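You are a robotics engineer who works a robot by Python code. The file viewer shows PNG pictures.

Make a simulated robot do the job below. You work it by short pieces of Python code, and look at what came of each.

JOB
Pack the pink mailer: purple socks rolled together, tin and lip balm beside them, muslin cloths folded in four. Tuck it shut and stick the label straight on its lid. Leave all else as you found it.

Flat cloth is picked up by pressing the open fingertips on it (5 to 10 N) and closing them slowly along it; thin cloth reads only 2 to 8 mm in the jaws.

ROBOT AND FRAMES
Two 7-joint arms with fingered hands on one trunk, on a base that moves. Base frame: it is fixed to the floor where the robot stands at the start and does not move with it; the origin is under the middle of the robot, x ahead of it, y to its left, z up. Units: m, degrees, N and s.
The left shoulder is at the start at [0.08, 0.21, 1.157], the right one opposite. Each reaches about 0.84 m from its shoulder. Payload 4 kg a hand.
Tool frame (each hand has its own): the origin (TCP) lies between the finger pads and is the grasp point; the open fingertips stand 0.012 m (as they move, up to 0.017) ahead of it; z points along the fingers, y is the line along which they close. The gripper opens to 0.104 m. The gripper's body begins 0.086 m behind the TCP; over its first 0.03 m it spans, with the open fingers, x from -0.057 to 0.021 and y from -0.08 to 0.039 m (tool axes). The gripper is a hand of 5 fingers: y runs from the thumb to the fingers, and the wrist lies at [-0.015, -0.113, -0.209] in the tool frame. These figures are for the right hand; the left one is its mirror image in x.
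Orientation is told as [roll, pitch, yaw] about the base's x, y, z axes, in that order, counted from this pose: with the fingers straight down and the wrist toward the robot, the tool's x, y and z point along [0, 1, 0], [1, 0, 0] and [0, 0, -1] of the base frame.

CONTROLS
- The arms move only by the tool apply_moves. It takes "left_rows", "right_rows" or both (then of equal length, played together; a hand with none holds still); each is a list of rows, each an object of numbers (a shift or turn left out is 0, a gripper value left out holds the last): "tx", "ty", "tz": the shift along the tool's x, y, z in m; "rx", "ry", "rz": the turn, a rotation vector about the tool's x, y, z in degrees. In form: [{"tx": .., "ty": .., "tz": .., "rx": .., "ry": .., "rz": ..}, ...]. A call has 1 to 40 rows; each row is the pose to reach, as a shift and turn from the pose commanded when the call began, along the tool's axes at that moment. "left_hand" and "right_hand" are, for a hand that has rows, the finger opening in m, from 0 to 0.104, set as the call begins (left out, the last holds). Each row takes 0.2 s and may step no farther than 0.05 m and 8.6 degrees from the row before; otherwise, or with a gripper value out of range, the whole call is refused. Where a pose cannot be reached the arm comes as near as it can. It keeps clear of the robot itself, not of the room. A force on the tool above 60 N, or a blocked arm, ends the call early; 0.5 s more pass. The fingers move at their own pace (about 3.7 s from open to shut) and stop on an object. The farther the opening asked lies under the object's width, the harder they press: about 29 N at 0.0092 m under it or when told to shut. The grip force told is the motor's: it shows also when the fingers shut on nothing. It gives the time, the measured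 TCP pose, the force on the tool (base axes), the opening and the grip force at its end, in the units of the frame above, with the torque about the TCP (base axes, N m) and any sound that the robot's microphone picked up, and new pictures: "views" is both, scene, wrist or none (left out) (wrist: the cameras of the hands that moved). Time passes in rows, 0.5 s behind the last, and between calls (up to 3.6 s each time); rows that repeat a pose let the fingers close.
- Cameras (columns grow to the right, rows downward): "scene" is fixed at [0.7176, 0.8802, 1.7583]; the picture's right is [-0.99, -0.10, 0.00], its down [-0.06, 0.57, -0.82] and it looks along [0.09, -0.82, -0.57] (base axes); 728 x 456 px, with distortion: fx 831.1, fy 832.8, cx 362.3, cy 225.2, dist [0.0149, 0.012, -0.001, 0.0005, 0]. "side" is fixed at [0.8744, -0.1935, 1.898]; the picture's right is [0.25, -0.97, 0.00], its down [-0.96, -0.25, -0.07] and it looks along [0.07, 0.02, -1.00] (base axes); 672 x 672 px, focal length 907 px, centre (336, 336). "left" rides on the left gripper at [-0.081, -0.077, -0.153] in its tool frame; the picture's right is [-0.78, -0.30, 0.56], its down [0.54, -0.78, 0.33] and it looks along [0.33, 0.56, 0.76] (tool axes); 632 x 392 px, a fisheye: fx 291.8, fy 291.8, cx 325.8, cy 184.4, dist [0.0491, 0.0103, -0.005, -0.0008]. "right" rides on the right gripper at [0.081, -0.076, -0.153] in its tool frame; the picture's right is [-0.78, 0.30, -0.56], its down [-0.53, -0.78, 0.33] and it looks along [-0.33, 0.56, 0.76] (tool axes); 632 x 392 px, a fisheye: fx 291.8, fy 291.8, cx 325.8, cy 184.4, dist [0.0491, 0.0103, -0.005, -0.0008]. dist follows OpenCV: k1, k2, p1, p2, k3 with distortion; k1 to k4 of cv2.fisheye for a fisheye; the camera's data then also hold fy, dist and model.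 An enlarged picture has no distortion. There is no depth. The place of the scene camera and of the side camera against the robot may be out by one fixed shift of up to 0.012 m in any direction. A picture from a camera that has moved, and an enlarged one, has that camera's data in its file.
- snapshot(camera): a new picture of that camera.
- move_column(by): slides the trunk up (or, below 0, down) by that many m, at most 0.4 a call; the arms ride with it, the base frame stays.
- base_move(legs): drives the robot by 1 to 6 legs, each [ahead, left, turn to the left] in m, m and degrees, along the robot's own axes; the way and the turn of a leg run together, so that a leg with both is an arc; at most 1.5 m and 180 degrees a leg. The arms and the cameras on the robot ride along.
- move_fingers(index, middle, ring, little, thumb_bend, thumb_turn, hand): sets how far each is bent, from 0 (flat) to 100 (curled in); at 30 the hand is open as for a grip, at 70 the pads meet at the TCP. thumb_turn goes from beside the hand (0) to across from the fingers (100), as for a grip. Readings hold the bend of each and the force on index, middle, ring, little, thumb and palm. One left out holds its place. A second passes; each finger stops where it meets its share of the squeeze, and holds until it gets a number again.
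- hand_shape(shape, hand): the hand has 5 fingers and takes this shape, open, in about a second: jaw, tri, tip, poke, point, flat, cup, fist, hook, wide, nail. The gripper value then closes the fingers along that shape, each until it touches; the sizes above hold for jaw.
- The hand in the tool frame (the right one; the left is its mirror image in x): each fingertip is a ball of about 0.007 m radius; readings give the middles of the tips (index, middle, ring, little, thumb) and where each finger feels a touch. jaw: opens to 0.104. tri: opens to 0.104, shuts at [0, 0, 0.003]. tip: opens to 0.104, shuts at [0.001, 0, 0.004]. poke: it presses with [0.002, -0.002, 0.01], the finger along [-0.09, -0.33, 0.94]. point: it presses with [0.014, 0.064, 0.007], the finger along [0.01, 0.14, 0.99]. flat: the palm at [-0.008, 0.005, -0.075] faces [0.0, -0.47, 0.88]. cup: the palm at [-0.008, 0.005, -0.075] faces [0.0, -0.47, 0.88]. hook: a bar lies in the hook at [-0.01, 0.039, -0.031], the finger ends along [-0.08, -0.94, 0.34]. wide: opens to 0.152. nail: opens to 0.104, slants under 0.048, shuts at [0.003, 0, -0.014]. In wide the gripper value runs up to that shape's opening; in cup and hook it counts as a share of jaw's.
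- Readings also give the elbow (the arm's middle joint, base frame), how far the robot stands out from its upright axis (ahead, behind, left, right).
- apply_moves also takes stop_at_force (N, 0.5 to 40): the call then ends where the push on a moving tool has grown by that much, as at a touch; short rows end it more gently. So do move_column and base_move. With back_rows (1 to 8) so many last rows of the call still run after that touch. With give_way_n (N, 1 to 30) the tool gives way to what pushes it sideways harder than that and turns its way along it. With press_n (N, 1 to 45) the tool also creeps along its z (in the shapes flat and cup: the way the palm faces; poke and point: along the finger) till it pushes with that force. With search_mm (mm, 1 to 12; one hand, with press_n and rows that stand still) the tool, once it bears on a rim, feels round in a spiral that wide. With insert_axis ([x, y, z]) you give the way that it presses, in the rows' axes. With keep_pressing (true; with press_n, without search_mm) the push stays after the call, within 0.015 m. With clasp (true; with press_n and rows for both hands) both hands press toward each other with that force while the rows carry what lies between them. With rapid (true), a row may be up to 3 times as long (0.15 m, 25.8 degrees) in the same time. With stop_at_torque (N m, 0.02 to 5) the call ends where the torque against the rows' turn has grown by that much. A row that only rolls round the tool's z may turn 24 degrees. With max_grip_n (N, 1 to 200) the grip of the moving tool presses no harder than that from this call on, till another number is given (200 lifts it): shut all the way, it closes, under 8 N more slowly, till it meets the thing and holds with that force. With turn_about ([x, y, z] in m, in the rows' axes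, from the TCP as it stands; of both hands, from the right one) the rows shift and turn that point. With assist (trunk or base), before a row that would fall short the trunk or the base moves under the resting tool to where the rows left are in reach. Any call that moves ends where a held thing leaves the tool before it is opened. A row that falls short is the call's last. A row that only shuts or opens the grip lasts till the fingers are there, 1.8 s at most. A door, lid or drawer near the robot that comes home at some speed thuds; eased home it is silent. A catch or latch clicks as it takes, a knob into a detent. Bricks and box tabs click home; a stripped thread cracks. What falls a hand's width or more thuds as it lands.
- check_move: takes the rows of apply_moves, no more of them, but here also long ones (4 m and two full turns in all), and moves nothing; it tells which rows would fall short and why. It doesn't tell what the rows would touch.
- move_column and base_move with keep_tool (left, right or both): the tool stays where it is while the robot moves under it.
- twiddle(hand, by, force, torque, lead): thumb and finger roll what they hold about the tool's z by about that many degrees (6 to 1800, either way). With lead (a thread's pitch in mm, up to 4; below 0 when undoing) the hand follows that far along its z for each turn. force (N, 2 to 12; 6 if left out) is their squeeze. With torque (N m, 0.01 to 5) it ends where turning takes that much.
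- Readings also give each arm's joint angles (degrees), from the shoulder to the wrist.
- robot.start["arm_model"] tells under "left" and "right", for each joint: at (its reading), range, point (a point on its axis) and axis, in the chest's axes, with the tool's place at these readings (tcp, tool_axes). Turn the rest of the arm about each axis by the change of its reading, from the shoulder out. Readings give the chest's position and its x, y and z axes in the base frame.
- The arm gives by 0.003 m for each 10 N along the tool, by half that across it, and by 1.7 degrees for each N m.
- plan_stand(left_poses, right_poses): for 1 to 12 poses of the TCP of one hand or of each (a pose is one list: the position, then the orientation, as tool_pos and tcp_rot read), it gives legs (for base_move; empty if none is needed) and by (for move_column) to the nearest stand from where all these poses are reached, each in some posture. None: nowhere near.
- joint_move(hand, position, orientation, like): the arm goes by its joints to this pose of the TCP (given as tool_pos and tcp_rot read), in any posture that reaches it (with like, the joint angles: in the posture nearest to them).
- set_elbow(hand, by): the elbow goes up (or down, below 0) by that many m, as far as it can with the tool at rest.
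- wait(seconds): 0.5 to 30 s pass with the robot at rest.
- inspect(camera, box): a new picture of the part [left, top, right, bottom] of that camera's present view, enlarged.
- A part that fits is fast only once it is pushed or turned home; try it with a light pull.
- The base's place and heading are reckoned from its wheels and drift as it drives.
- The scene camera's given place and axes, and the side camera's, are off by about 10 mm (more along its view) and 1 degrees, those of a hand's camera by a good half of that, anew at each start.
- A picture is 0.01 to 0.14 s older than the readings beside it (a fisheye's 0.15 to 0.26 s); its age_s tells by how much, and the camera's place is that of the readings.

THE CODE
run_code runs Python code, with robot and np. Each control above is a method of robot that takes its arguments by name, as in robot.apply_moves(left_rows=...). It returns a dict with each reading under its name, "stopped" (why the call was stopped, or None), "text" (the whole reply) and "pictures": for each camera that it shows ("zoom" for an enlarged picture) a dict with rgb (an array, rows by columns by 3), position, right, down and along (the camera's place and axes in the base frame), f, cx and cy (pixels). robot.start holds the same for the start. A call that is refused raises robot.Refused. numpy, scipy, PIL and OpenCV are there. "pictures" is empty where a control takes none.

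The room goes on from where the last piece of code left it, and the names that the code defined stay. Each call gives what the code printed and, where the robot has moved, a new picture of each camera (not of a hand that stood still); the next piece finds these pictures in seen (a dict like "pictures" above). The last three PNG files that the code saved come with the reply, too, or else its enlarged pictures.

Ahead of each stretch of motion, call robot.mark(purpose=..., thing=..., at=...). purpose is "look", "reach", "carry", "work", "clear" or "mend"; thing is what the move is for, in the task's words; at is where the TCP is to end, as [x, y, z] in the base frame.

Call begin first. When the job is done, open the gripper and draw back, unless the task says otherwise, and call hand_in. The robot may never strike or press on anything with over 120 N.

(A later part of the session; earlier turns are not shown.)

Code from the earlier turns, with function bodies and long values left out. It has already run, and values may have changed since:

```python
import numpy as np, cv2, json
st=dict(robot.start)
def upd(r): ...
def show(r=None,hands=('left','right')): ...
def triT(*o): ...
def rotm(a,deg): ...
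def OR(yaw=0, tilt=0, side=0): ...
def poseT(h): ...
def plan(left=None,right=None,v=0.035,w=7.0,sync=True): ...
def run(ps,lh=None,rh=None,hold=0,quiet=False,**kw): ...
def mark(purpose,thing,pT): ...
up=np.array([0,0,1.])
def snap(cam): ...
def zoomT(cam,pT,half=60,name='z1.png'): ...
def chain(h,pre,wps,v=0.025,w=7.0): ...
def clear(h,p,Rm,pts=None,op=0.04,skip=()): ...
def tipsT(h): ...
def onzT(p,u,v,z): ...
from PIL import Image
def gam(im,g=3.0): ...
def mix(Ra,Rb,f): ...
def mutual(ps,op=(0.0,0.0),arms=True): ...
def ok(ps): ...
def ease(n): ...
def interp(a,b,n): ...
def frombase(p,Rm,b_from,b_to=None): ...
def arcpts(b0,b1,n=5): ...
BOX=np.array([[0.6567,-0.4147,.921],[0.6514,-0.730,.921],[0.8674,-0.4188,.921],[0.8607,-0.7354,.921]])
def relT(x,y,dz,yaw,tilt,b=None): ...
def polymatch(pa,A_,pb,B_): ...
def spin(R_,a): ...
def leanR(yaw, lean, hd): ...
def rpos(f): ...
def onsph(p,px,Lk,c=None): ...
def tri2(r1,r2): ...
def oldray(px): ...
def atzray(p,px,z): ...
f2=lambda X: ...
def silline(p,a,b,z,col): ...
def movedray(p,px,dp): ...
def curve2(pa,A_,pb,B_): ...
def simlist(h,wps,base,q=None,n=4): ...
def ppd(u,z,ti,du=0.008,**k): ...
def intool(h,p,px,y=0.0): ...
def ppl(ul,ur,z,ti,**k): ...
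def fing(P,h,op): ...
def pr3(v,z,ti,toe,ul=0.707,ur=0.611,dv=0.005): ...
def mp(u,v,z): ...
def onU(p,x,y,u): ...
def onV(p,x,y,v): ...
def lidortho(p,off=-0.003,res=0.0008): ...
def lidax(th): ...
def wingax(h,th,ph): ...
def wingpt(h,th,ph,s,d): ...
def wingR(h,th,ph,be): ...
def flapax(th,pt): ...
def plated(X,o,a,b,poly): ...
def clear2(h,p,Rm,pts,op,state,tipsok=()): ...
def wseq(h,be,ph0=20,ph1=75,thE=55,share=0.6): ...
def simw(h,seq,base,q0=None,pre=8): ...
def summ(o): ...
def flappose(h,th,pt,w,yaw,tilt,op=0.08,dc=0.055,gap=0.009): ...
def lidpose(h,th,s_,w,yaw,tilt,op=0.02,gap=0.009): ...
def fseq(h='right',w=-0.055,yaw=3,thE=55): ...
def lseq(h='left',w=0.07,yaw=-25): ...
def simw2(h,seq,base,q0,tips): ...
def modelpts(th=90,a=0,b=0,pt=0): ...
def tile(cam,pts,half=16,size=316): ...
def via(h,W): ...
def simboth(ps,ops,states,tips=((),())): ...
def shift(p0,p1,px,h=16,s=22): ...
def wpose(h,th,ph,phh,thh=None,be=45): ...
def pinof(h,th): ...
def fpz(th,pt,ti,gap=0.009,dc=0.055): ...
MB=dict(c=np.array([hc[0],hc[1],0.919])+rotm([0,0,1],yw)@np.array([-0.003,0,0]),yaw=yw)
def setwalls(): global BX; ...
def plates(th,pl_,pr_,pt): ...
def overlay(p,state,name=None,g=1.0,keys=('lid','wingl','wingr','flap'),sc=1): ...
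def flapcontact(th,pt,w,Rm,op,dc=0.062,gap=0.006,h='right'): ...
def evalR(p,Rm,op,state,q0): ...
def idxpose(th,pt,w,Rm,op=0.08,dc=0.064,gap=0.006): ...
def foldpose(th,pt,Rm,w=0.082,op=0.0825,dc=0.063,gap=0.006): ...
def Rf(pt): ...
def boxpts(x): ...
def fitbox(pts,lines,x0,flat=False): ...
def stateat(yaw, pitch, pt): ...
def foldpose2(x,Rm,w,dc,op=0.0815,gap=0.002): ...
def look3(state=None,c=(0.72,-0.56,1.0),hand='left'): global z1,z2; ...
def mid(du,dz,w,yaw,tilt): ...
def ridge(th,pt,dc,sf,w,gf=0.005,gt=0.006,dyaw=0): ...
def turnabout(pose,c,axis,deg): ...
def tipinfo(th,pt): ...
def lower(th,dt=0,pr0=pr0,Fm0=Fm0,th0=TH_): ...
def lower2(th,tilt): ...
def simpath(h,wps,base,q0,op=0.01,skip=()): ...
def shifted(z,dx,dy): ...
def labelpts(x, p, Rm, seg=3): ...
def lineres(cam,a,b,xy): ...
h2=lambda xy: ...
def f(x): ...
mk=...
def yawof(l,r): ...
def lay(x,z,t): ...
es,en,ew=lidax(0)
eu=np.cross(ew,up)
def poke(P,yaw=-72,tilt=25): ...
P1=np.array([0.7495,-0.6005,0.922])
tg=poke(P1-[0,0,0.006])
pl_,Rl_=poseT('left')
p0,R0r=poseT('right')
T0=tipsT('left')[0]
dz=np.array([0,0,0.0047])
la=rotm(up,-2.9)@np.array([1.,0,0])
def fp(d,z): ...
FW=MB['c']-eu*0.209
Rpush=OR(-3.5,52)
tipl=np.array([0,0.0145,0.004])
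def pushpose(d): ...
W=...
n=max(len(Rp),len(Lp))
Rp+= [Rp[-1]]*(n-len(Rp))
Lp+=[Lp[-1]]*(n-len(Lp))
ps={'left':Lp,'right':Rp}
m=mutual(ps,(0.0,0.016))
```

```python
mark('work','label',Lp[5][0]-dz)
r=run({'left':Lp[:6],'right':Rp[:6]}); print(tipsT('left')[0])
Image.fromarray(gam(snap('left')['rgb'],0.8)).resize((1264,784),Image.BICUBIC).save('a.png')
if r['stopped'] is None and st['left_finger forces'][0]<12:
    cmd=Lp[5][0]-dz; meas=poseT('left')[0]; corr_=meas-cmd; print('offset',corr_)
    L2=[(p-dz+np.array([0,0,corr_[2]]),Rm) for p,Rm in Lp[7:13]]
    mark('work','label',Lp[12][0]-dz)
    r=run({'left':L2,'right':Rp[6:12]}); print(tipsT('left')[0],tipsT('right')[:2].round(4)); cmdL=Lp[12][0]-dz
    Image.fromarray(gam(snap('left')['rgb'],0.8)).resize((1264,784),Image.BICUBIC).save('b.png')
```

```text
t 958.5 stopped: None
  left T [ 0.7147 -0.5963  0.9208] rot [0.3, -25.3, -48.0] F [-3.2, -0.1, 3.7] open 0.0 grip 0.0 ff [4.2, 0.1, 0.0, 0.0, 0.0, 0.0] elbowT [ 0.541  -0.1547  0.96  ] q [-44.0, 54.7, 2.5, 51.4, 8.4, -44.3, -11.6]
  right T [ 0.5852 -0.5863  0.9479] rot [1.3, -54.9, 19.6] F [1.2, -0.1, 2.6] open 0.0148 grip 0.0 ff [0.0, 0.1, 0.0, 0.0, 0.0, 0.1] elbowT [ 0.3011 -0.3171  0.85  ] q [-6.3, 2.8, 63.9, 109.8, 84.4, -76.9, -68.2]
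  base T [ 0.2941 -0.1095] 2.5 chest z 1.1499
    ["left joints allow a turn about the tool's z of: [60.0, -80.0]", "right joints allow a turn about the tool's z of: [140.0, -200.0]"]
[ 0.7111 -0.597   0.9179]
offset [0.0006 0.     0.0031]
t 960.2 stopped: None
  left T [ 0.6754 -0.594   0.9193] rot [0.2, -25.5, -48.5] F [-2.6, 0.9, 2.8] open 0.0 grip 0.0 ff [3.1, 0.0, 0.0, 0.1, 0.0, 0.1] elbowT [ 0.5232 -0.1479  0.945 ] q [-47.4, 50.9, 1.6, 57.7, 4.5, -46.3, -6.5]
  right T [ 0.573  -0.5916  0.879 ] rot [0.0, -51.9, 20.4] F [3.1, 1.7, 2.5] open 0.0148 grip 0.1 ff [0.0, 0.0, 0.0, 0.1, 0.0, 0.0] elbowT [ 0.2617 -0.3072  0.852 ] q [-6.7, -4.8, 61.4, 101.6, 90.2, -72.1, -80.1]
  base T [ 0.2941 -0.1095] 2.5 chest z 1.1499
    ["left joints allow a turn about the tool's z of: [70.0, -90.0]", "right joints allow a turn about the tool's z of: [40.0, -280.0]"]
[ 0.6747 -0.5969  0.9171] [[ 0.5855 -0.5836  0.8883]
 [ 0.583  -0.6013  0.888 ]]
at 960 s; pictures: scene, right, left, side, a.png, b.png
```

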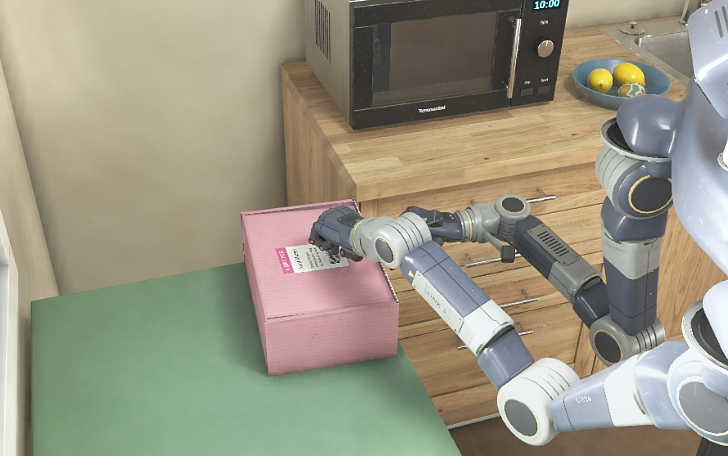

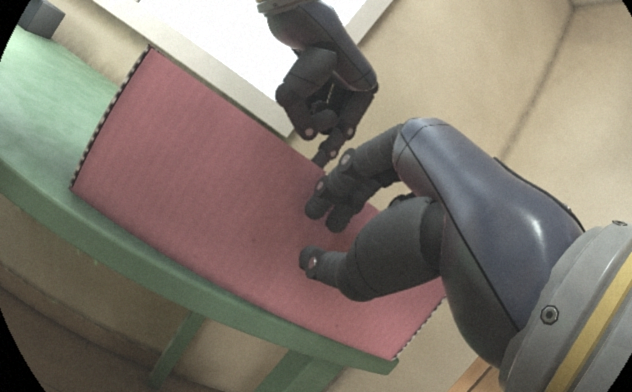

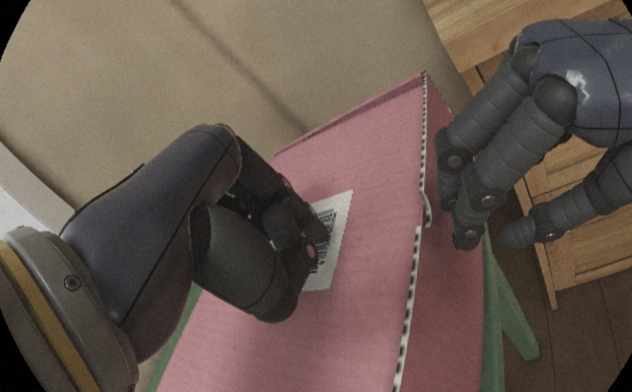

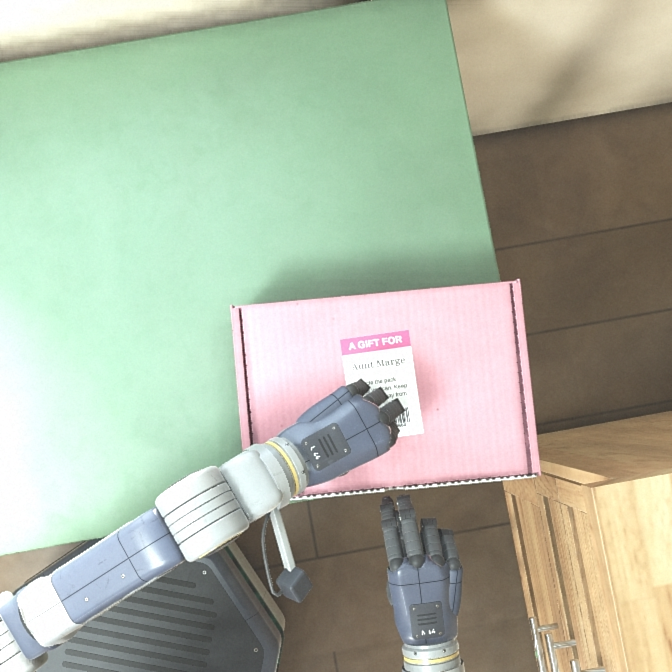

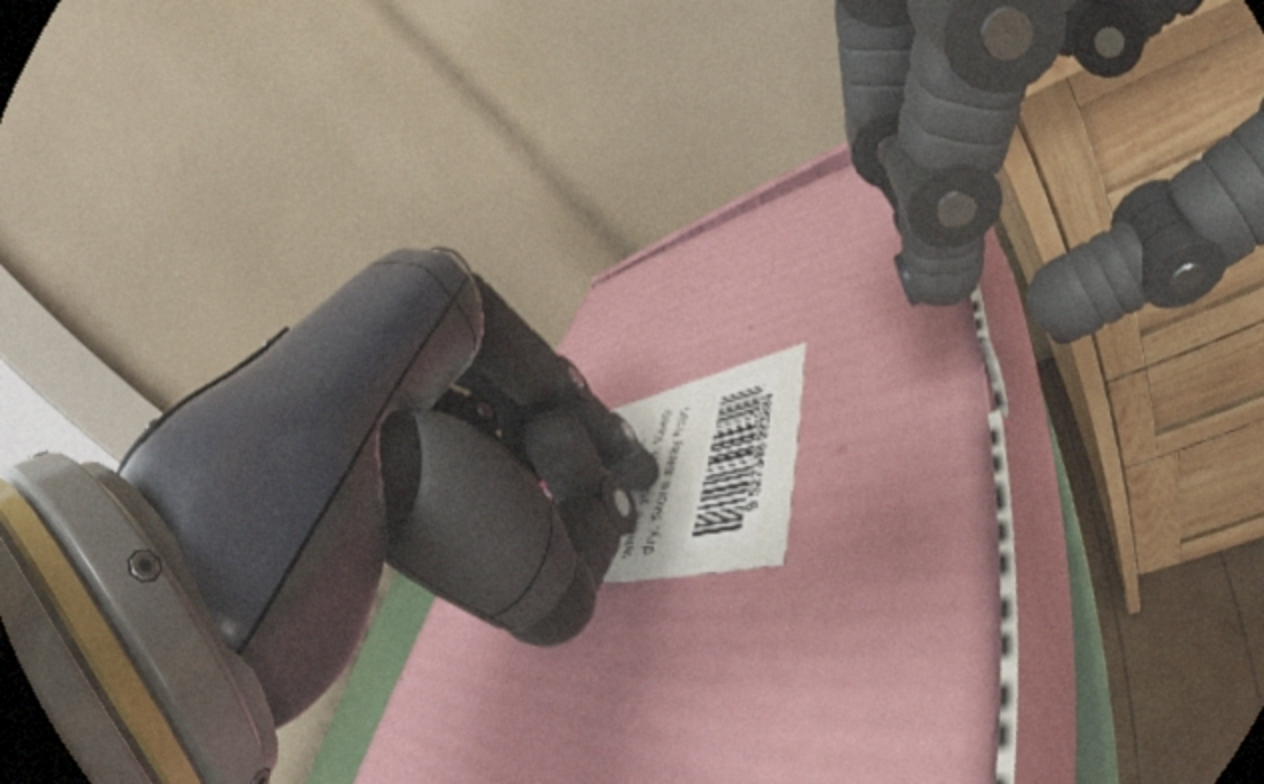

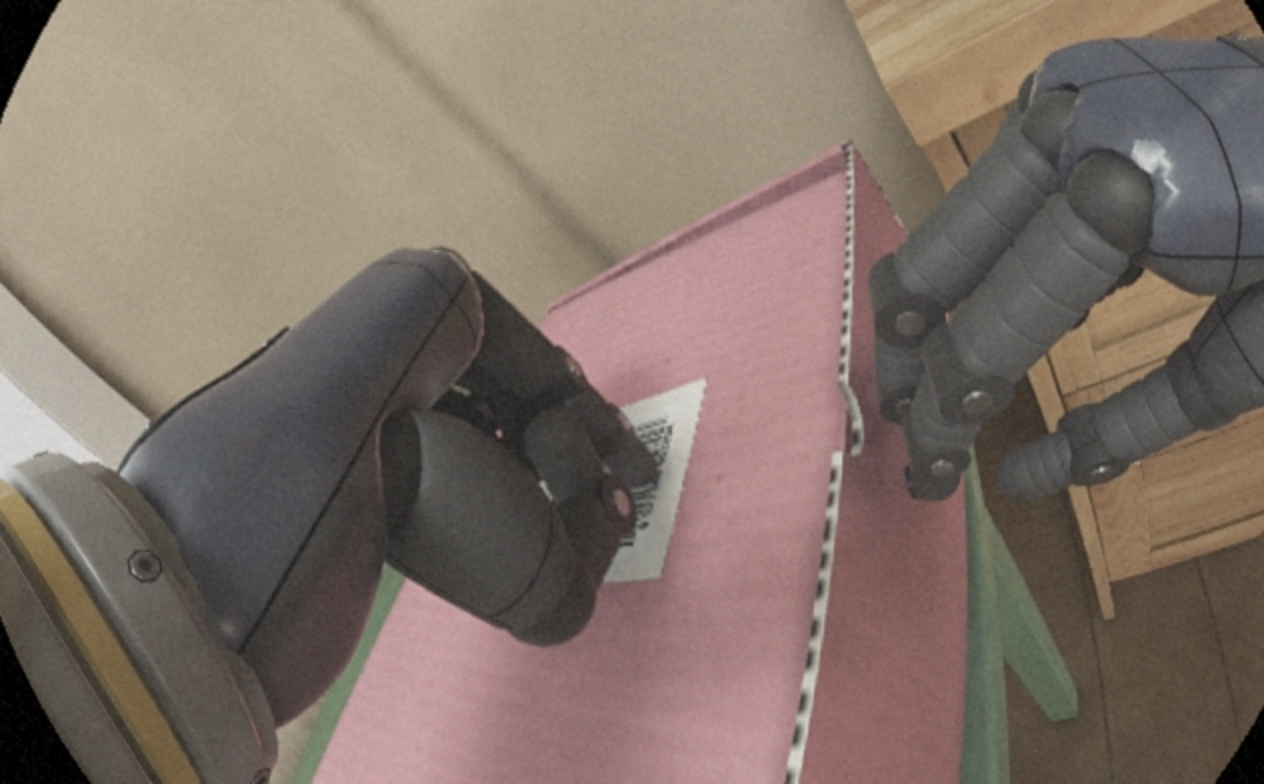

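```python
pl_,Rl_=poseT('left'); p0,R0r=poseT('right')
Lp=plan(left=[(pl_+[0.002,0.002,0.03],Rl_),(pl_+[0.02,0.08,0.10],Rl_),(np.array([0.72,-0.27,1.07]),OR(-55,28))],v=0.03,w=6)['left']
Rq=OR(-1,52); a_=p0+[0.004,-0.024,0]
Rp=chain('right',[(p0+[0,-0.004,0],R0r),(p0+[0.001,-0.014,0],mix(R0r,Rq,0.5)),(a_,Rq)],[(a_+[0.058,0.001,0],Rq)],v=0.008,w=5)
n=max(len(Rp),len(Lp)); Rp+= [Rp[-1]]*(n-len(Rp)); Lp+=[Lp[-1]]*(n-len(Lp))
ps={'left':Lp,'right':Rp}; m=mutual(ps,(0.0,0.016)); print(n,min(m)); simboth(ps,(0,0.016),(0,90,90,90),tips=(('lid',),('wallF','flap','lid')))
if ok(ps) and min(m)[0]>0.02:
    mark('mend','pink mailer',Rp[-1][0])
    r=run(ps)
    z1=zoomT('scene',(0.75,-0.6,0.90),85,'a.png'); z2=zoomT('side',(0.75,-0.6,0.92),190,'b.png'); mk(z1,'a.png',[],g=1.2); mk(z2,'b.png',list(BOX) if not isinstance(BOX,dict) else list(BOX.values()),g=1.5)
```

```text
14 (0.081, 4, 0)
left min clear ((0.022, 'lid', 9), 0) margin 13 q6 -101 -47 end q [ -30.   40.   11.  125.    7. -101.  -10.]
right min clear ((-0.006, 'wallF', 5), 8) margin 27 q6 -87 -74 end q [ -3.  13.  60.  92.  76. -79. -81.]
t 963.4 stopped: None
  left T [ 0.7198 -0.2698  1.0682] rot [-0.3, -27.9, -30.8] F [-2.0, -0.2, -1.3] open 0.0 grip 0.2 ff [0.0, 0.0, 0.0, 0.0, 0.0, 0.1] elbowT [ 0.5521 -0.083   0.908 ] q [-30.1, 39.8, 10.8, 126.0, 7.8, -101.6, -9.4]
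  right T [ 0.6349 -0.6151  0.8799] rot [-0.5, -52.0, 23.3] F [-1.3, -0.5, 1.4] open 0.0148 grip 0.0 ff [0.0, 0.9, 0.1, 0.1, 0.1, 0.0] elbowT [ 0.36   -0.3324  0.858 ] q [-6.4, 14.4, 65.2, 92.3, 74.5, -80.7, -81.8]
  base T [ 0.2942 -0.1095] 2.5 chest z 1.1505
    ["left joints allow a turn about the tool's z of: [220.0, -160.0]", "right joints allow a turn about the tool's z of: [40.0, -140.0]"]
at 963 s; pictures: scene, right, left, side, a.png, b.png
```

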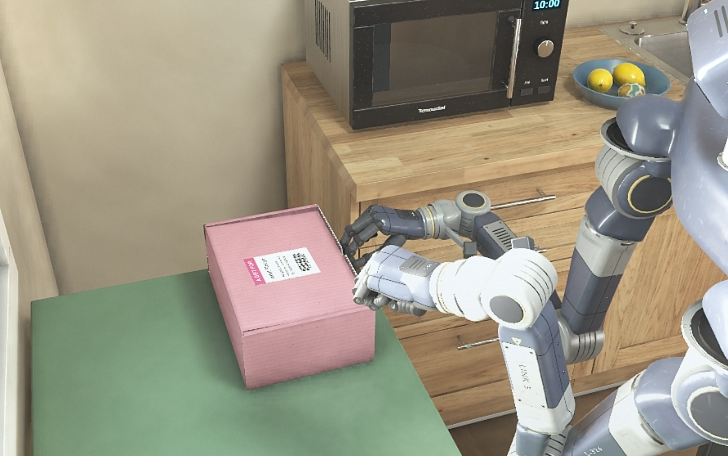

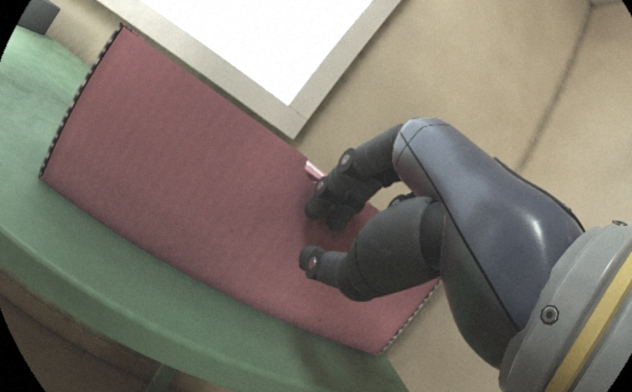

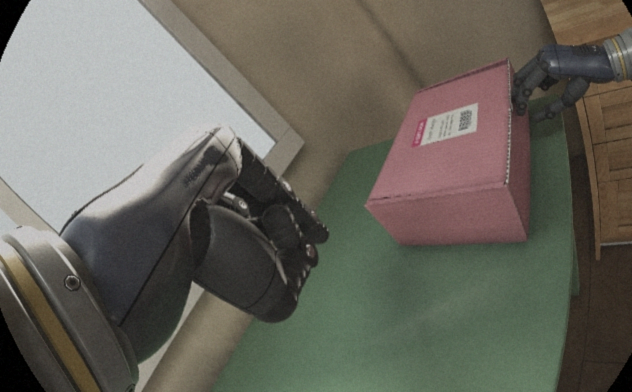

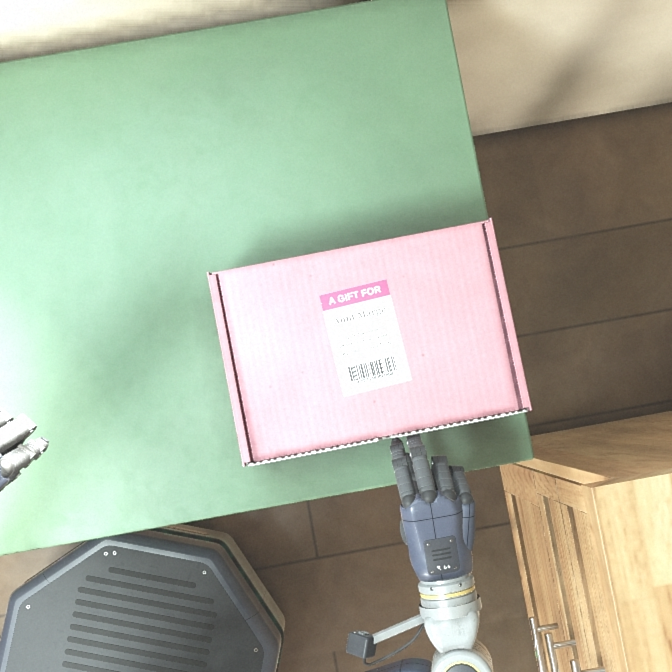

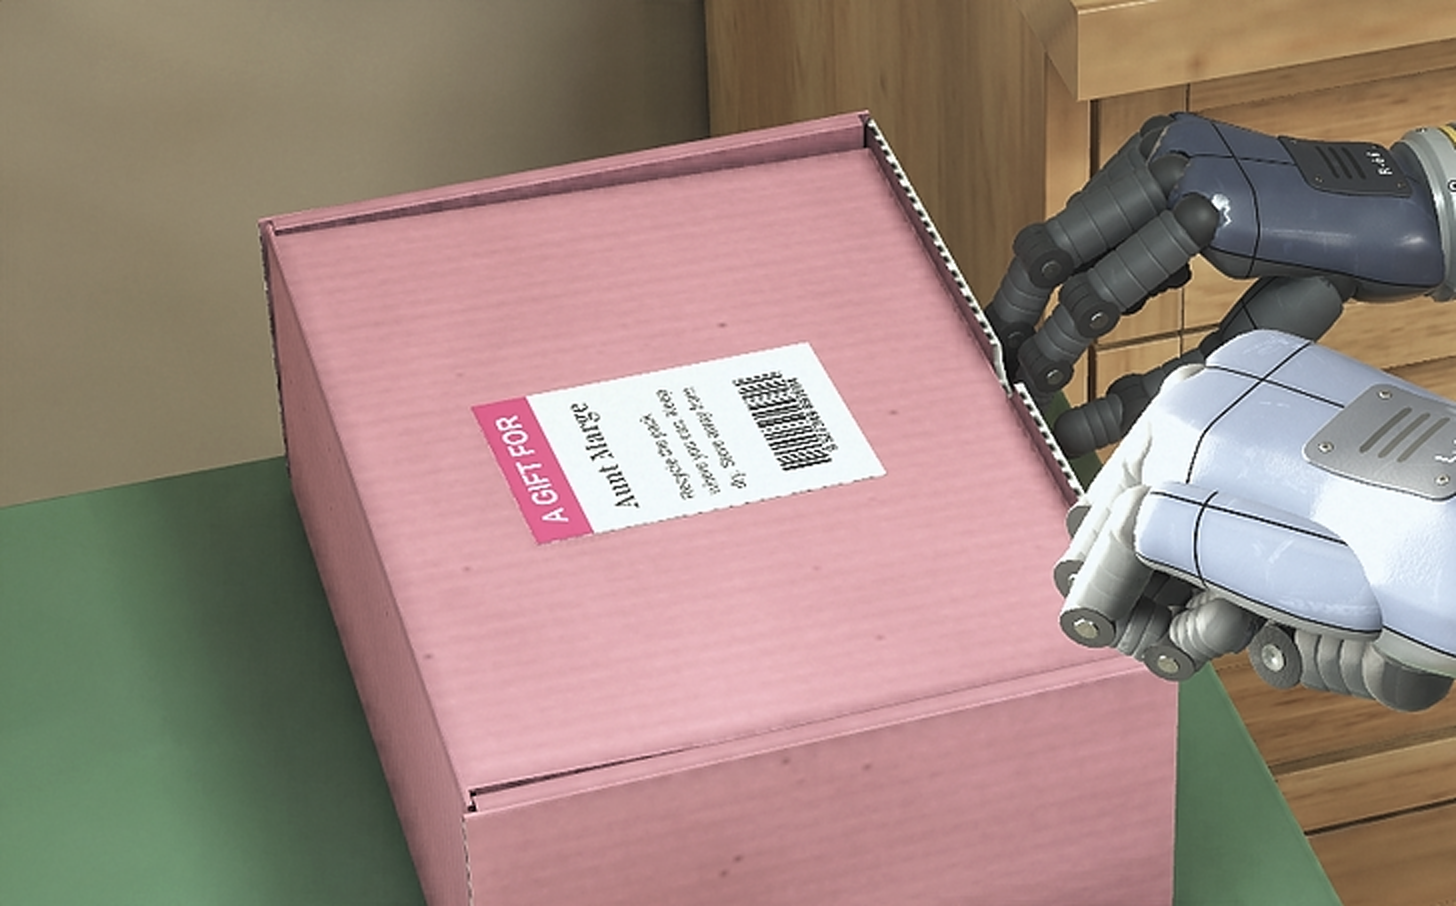

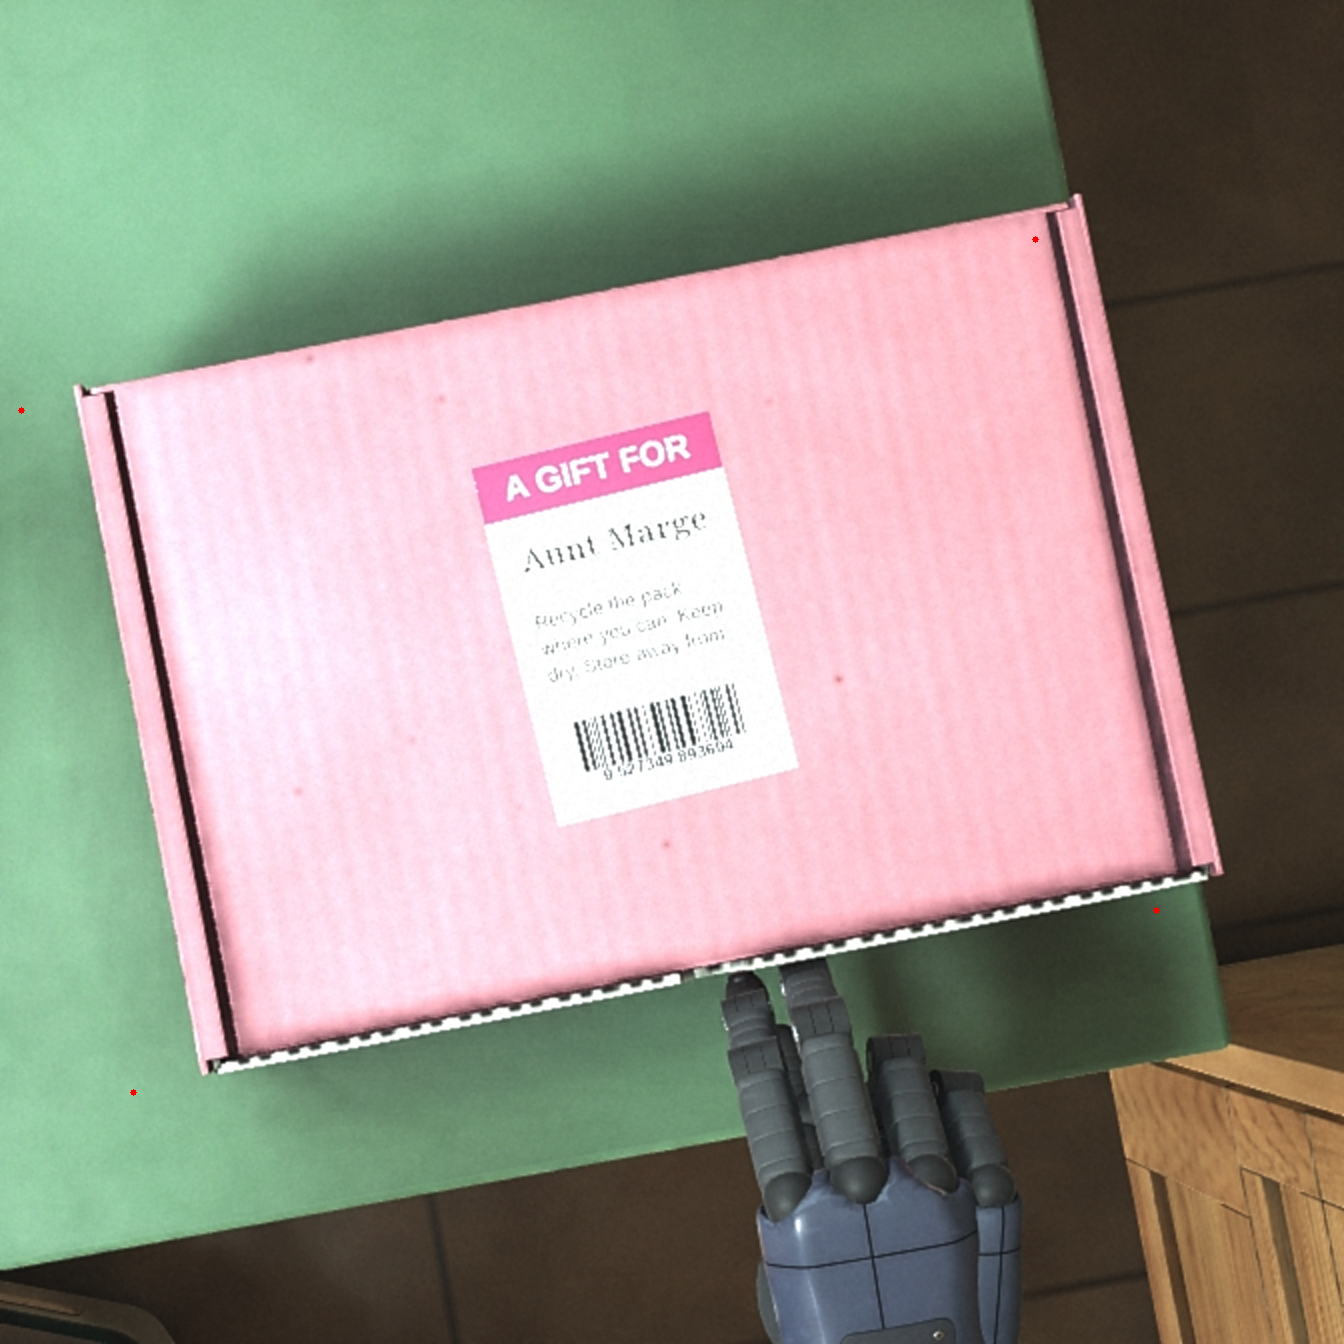

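```python
cs={k:onzT(z2,*h2(v),0.9185) for k,v in dict(BL=(74,386),BR=(1081,194),FR=(1222,874),FL=(202,1074)).items()}; print({k:v.round(4) for k,v in cs.items()})
yb=float(yawof(cs['BL']+cs['FL'],cs['BR']+cs['FR'])[0]); cen=np.mean(list(cs.values()),0); B0=np.mean(list(BOX.values()) if isinstance(BOX,dict) else BOX,0); print('yaw',yb,'centre',cen,'moved',(cen-B0)[:2].round(4))
obs=dict(FL=((539,545),(472,468)),FR=((471,406),(708,411)),NL=((886,473),(559,827)),NR=((808,342),(798,767)))
LP={}
for k,(a,b) in obs.items():
    LP[k],e=triT((z1,*h2(a)),(z2,*h2(b))); print(k,LP[k].round(4),np.round(e,4))
Fm=(LP['FL']+LP['FR'])/2; Nn=(LP['NL']+LP['NR'])/2; d=Fm-Nn
print('label vs box',np.degrees(np.arctan2(d[1],d[0]))-yb,yawof(LP['FL'],LP['FR'])[0]-yb,yawof(LP['NL'],LP['NR'])[0]-yb,'slope',np.degrees(np.arcsin(d[2]/np.linalg.norm(d))),'centre off',((Fm+Nn)/2-cen).round(4))
for k,(a,b) in dict(s1=((722,325),(838,679)),s2=((893,412),(666,844)),s3=((879,638),(298,791)),s4=((467,569),(441,399))).items(): X,e=triT((z1,*h2(a)),(z2,*h2(b))); print('lid speck',k,X.round(4),np.round(e,4))
MB['yaw']=yb; MB['c']=np.r_[(cen+rotm(up,yb)@[0.103,0,0])[:2],0.919]; setwalls()
zz=zoomT('left',(0.75,-0.58,0.89),115,'a.png'); mk(zz,'a.png',[],g=0.75)
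zz=zoomT('scene',(0.665,-0.735,0.915),28,'b.png'); mk(zz,'b.png',[],g=1.0)
```

```text
{'BL': array([ 0.8721, -0.4357,  0.9185]), 'BR': array([ 0.8721, -0.7527,  0.9185]), 'FR': array([ 0.6581, -0.7524,  0.9185]), 'FL': array([ 0.6579, -0.4359,  0.9185])}
yaw 0.013098693470453076 centre [ 0.7651 -0.5942  0.9185] moved [ 0.006  -0.0195]
FL [ 0.8235 -0.5511  0.919 ] [0.0004 0.0004]
FR [ 0.8274 -0.6259  0.9196] [0. 0.]
NL [ 0.7108 -0.5566  0.9148] [0.0001 0.0001]
NR [ 0.7146 -0.6321  0.9144] [0.0002 0.0002]
label vs box 2.9324891137972076 2.9394879325946164 2.8671147427564883 slope 2.401048407222214 centre off [ 0.004   0.0028 -0.0015]
lid speck s1 [ 0.7388 -0.6494  0.9149] [0.0001 0.0001]
lid speck s2 [ 0.6992 -0.5877  0.9137] [0.0001 0.0001]
lid speck s3 [ 0.7367 -0.4801  0.9152] [0.0001 0.0001]
lid speck s4 [ 0.8466 -0.5459  0.9196] [0. 0.]
at 963 s; pictures: a.png, b.png
```

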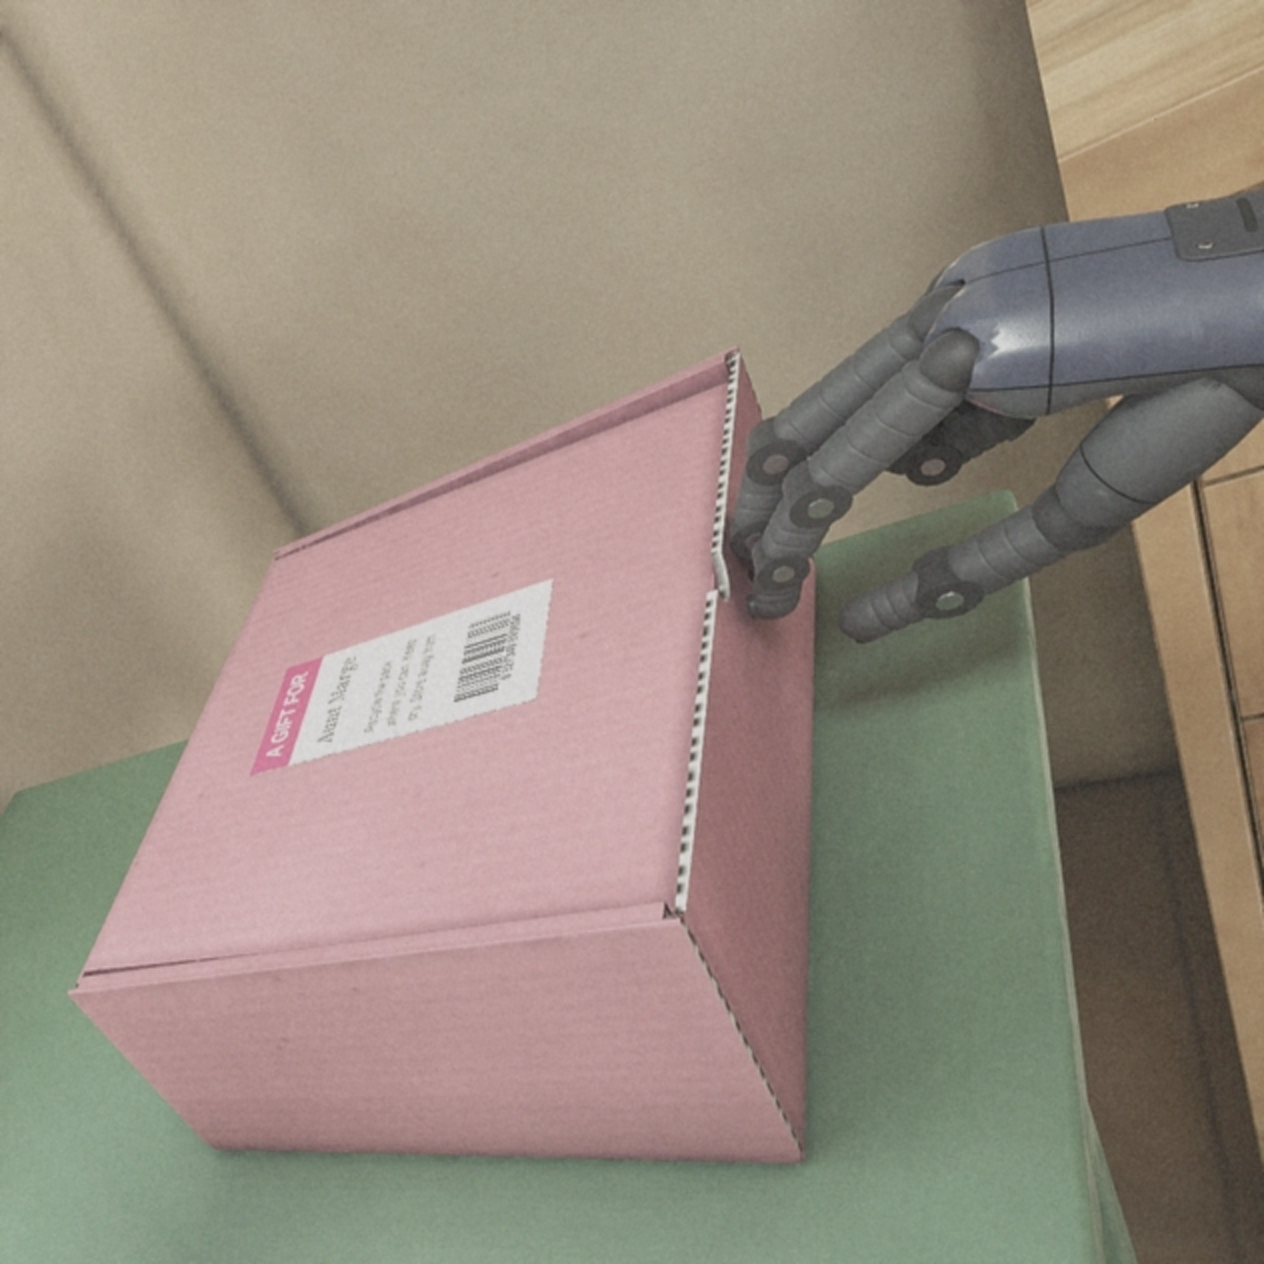

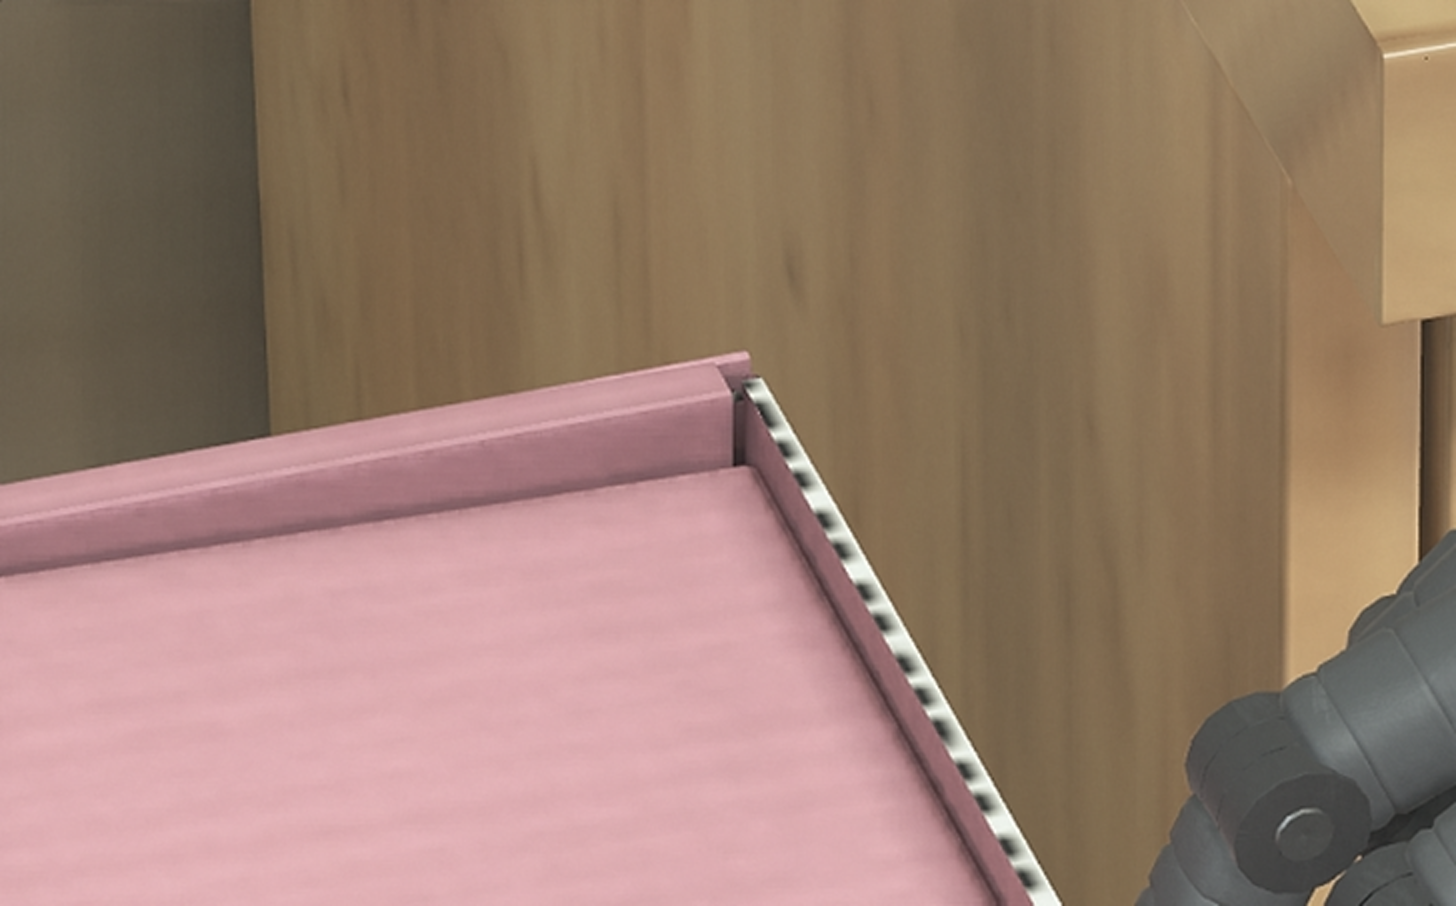

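```python
p0,R0r=poseT('right')
W=[(p0+[-0.04,0,0.008],R0r),(np.array([0.53,-0.62,0.96]),OR(-8,48))]
ps=plan(right=W,v=0.016,w=5); m=mutual(ps,(0.1,0.08)); print(len(ps['right']),min(m)); simboth(ps,(0,0.08),(0,90,90,90),tips=((),('wallF','flap')))
print(clear('left',*poseT('left'),None,0.104))
if ok(ps) and min(m)[0]>0.02:
    mark('clear','pink mailer',W[-1][0])
    r=run(ps,rh=0.08)
    r=upd(robot.hand_shape(shape='jaw',hand='left')); show(r)
    z2=zoomT('side',(0.75,-0.6,0.92),190,'b.png'); mk(z2,'b.png',[],g=1.5)
```

```text
10 (0.199, 43, 43)
right min clear ((-0.007, 'lid', 0), 0) margin 17 q6 -97 -81 end q [  8.  17.  68. 112.  71. -98. -63.]
(0.229, 'table', 4)
t 965.9 stopped: None
  right T [ 0.53   -0.62    0.9598] rot [0.4, -48.4, 15.9] F [1.6, 1.4, 0.8] open 0.0795 grip 0.1 ff [0.1, 0.0, 0.1, 0.0, 0.1, 0.0] elbowT [ 0.3681 -0.3535  0.861 ] q [7.2, 16.5, 68.8, 112.1, 71.8, -98.3, -63.0]
  base T [ 0.2942 -0.1095] 2.5 chest z 1.1502
    ["right joints allow a turn about the tool's z of: [270.0, -170.0]"]
t 966.8 stopped: None
  left T [ 0.7199 -0.2703  1.0683] rot [-0.3, -27.7, -30.9] F [-2.0, -0.3, -1.3] open 0.0967 grip 0.1 ff [0.0, 0.0, 0.1, 0.0, 0.0, 0.1] elbowT [ 0.5526 -0.0844  0.908 ] q [-30.1, 40.1, 10.7, 125.8, 7.7, -101.8, -9.4]
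  right T [ 0.5304 -0.62    0.9597] rot [0.4, -48.4, 16.0] F [1.6, 1.4, 0.7] open 0.0795 grip 0.1 ff [0.1, 0.1, 0.1, 0.0, 0.0, 0.0] elbowT [ 0.369 -0.354  0.861] q [7.2, 16.5, 68.7, 112.1, 71.9, -98.3, -63.0]
  base T [ 0.2942 -0.1095] 2.5 chest z 1.1502
at 968 s; pictures: scene, right, left, side, b.png
```

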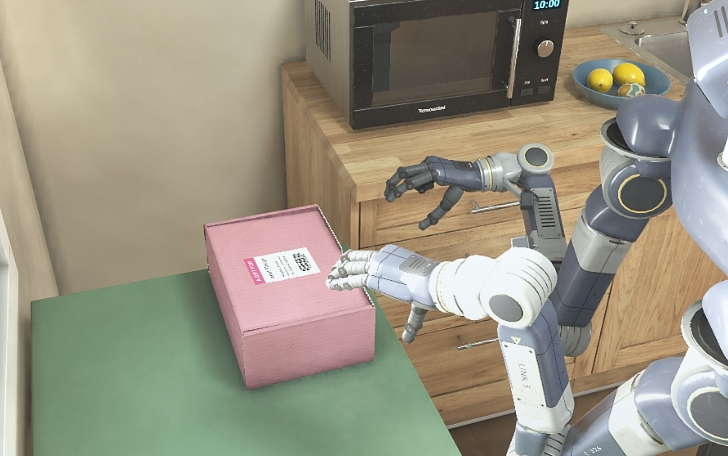

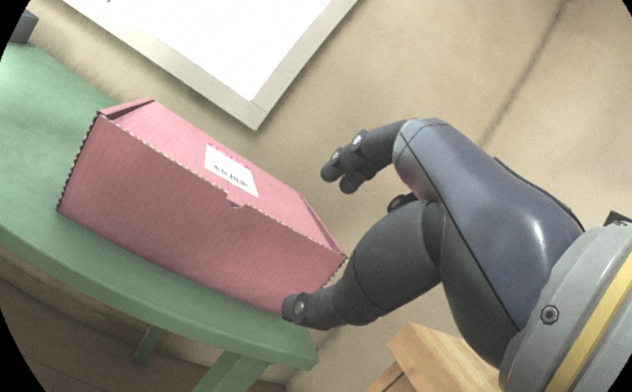

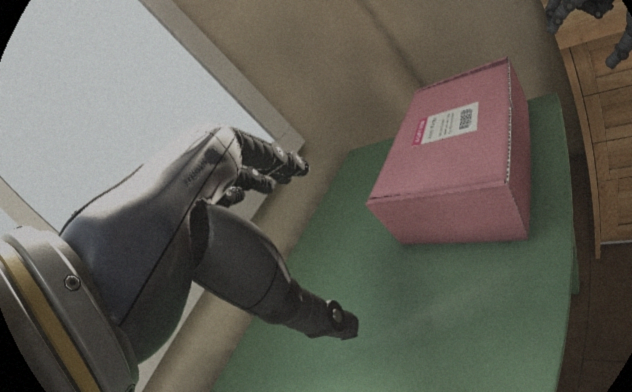

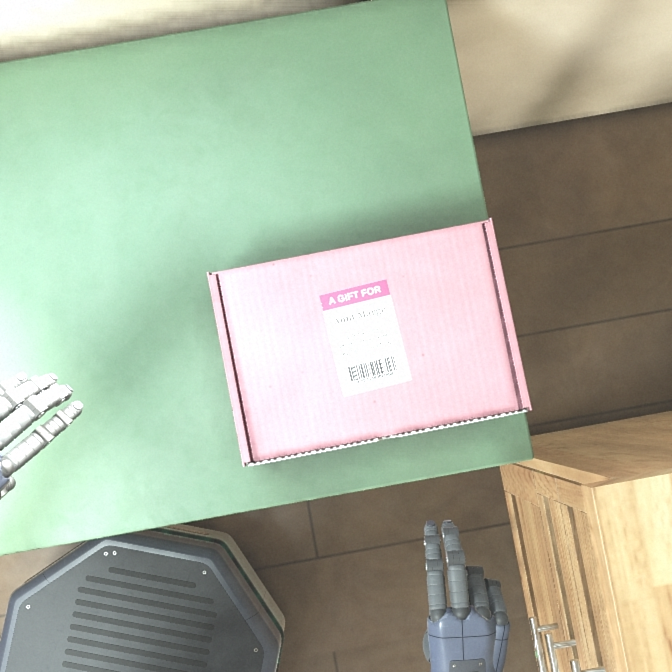

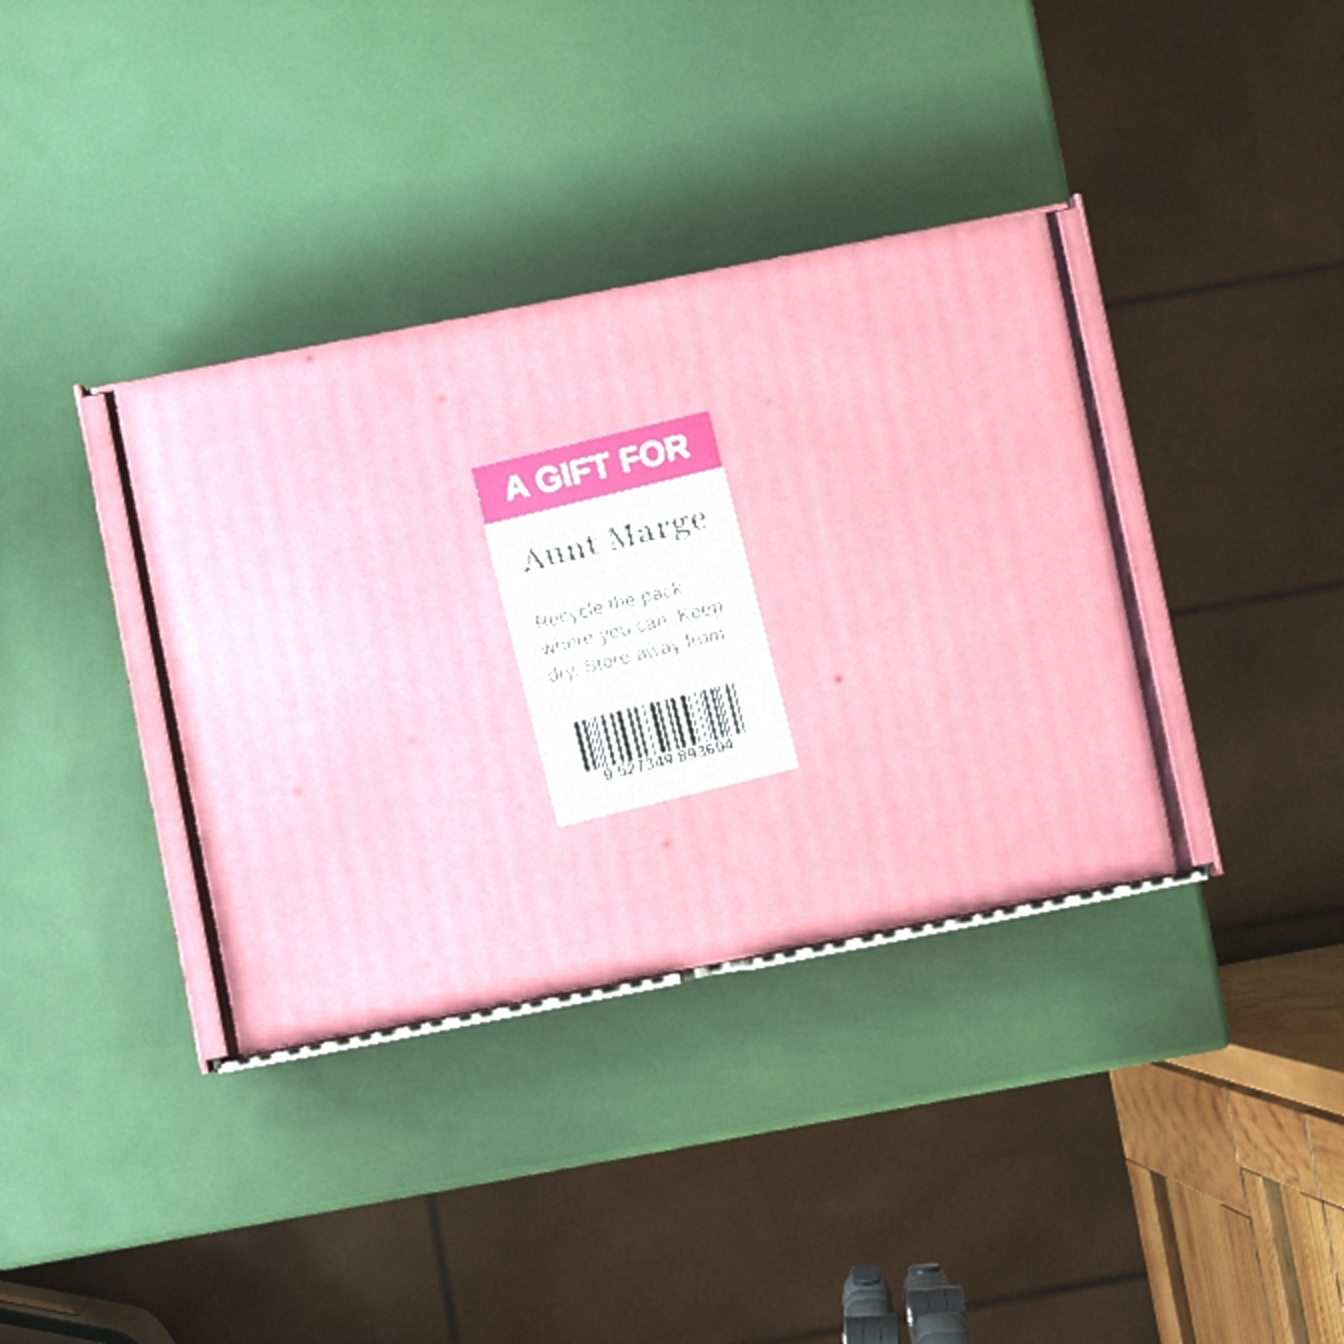

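```python
a=robot.start['pictures']['scene']['rgb']; b=robot.snapshot(camera='scene')['pictures']['scene']['rgb']
Image.fromarray(np.vstack([a,b])).save('a.png')
```

```text
at 970 s; pictures: a.png
```

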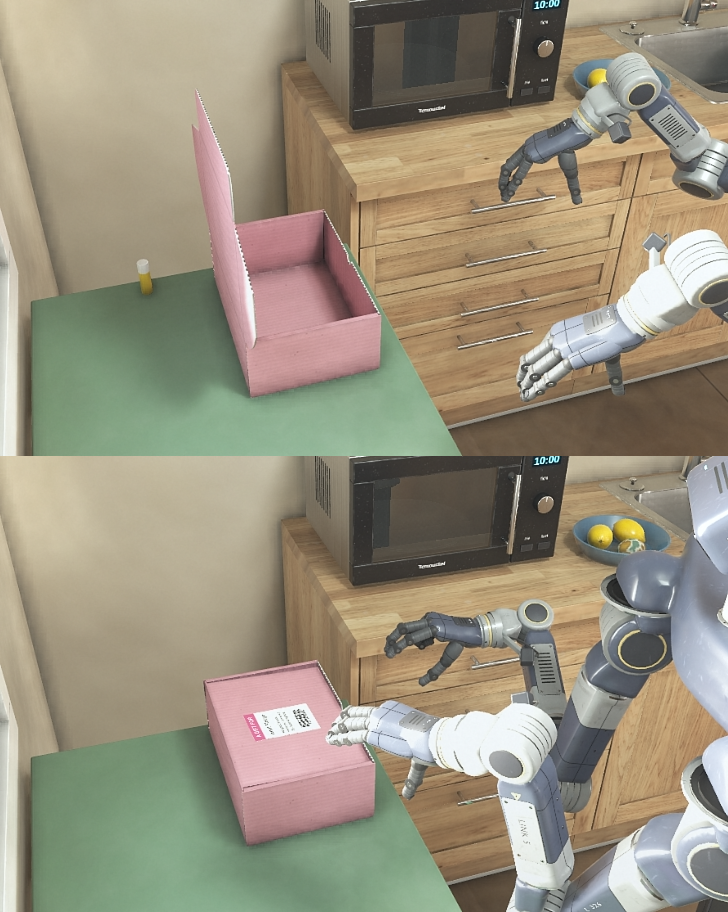

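Request:
hand_in()

```text
Handed in.
```

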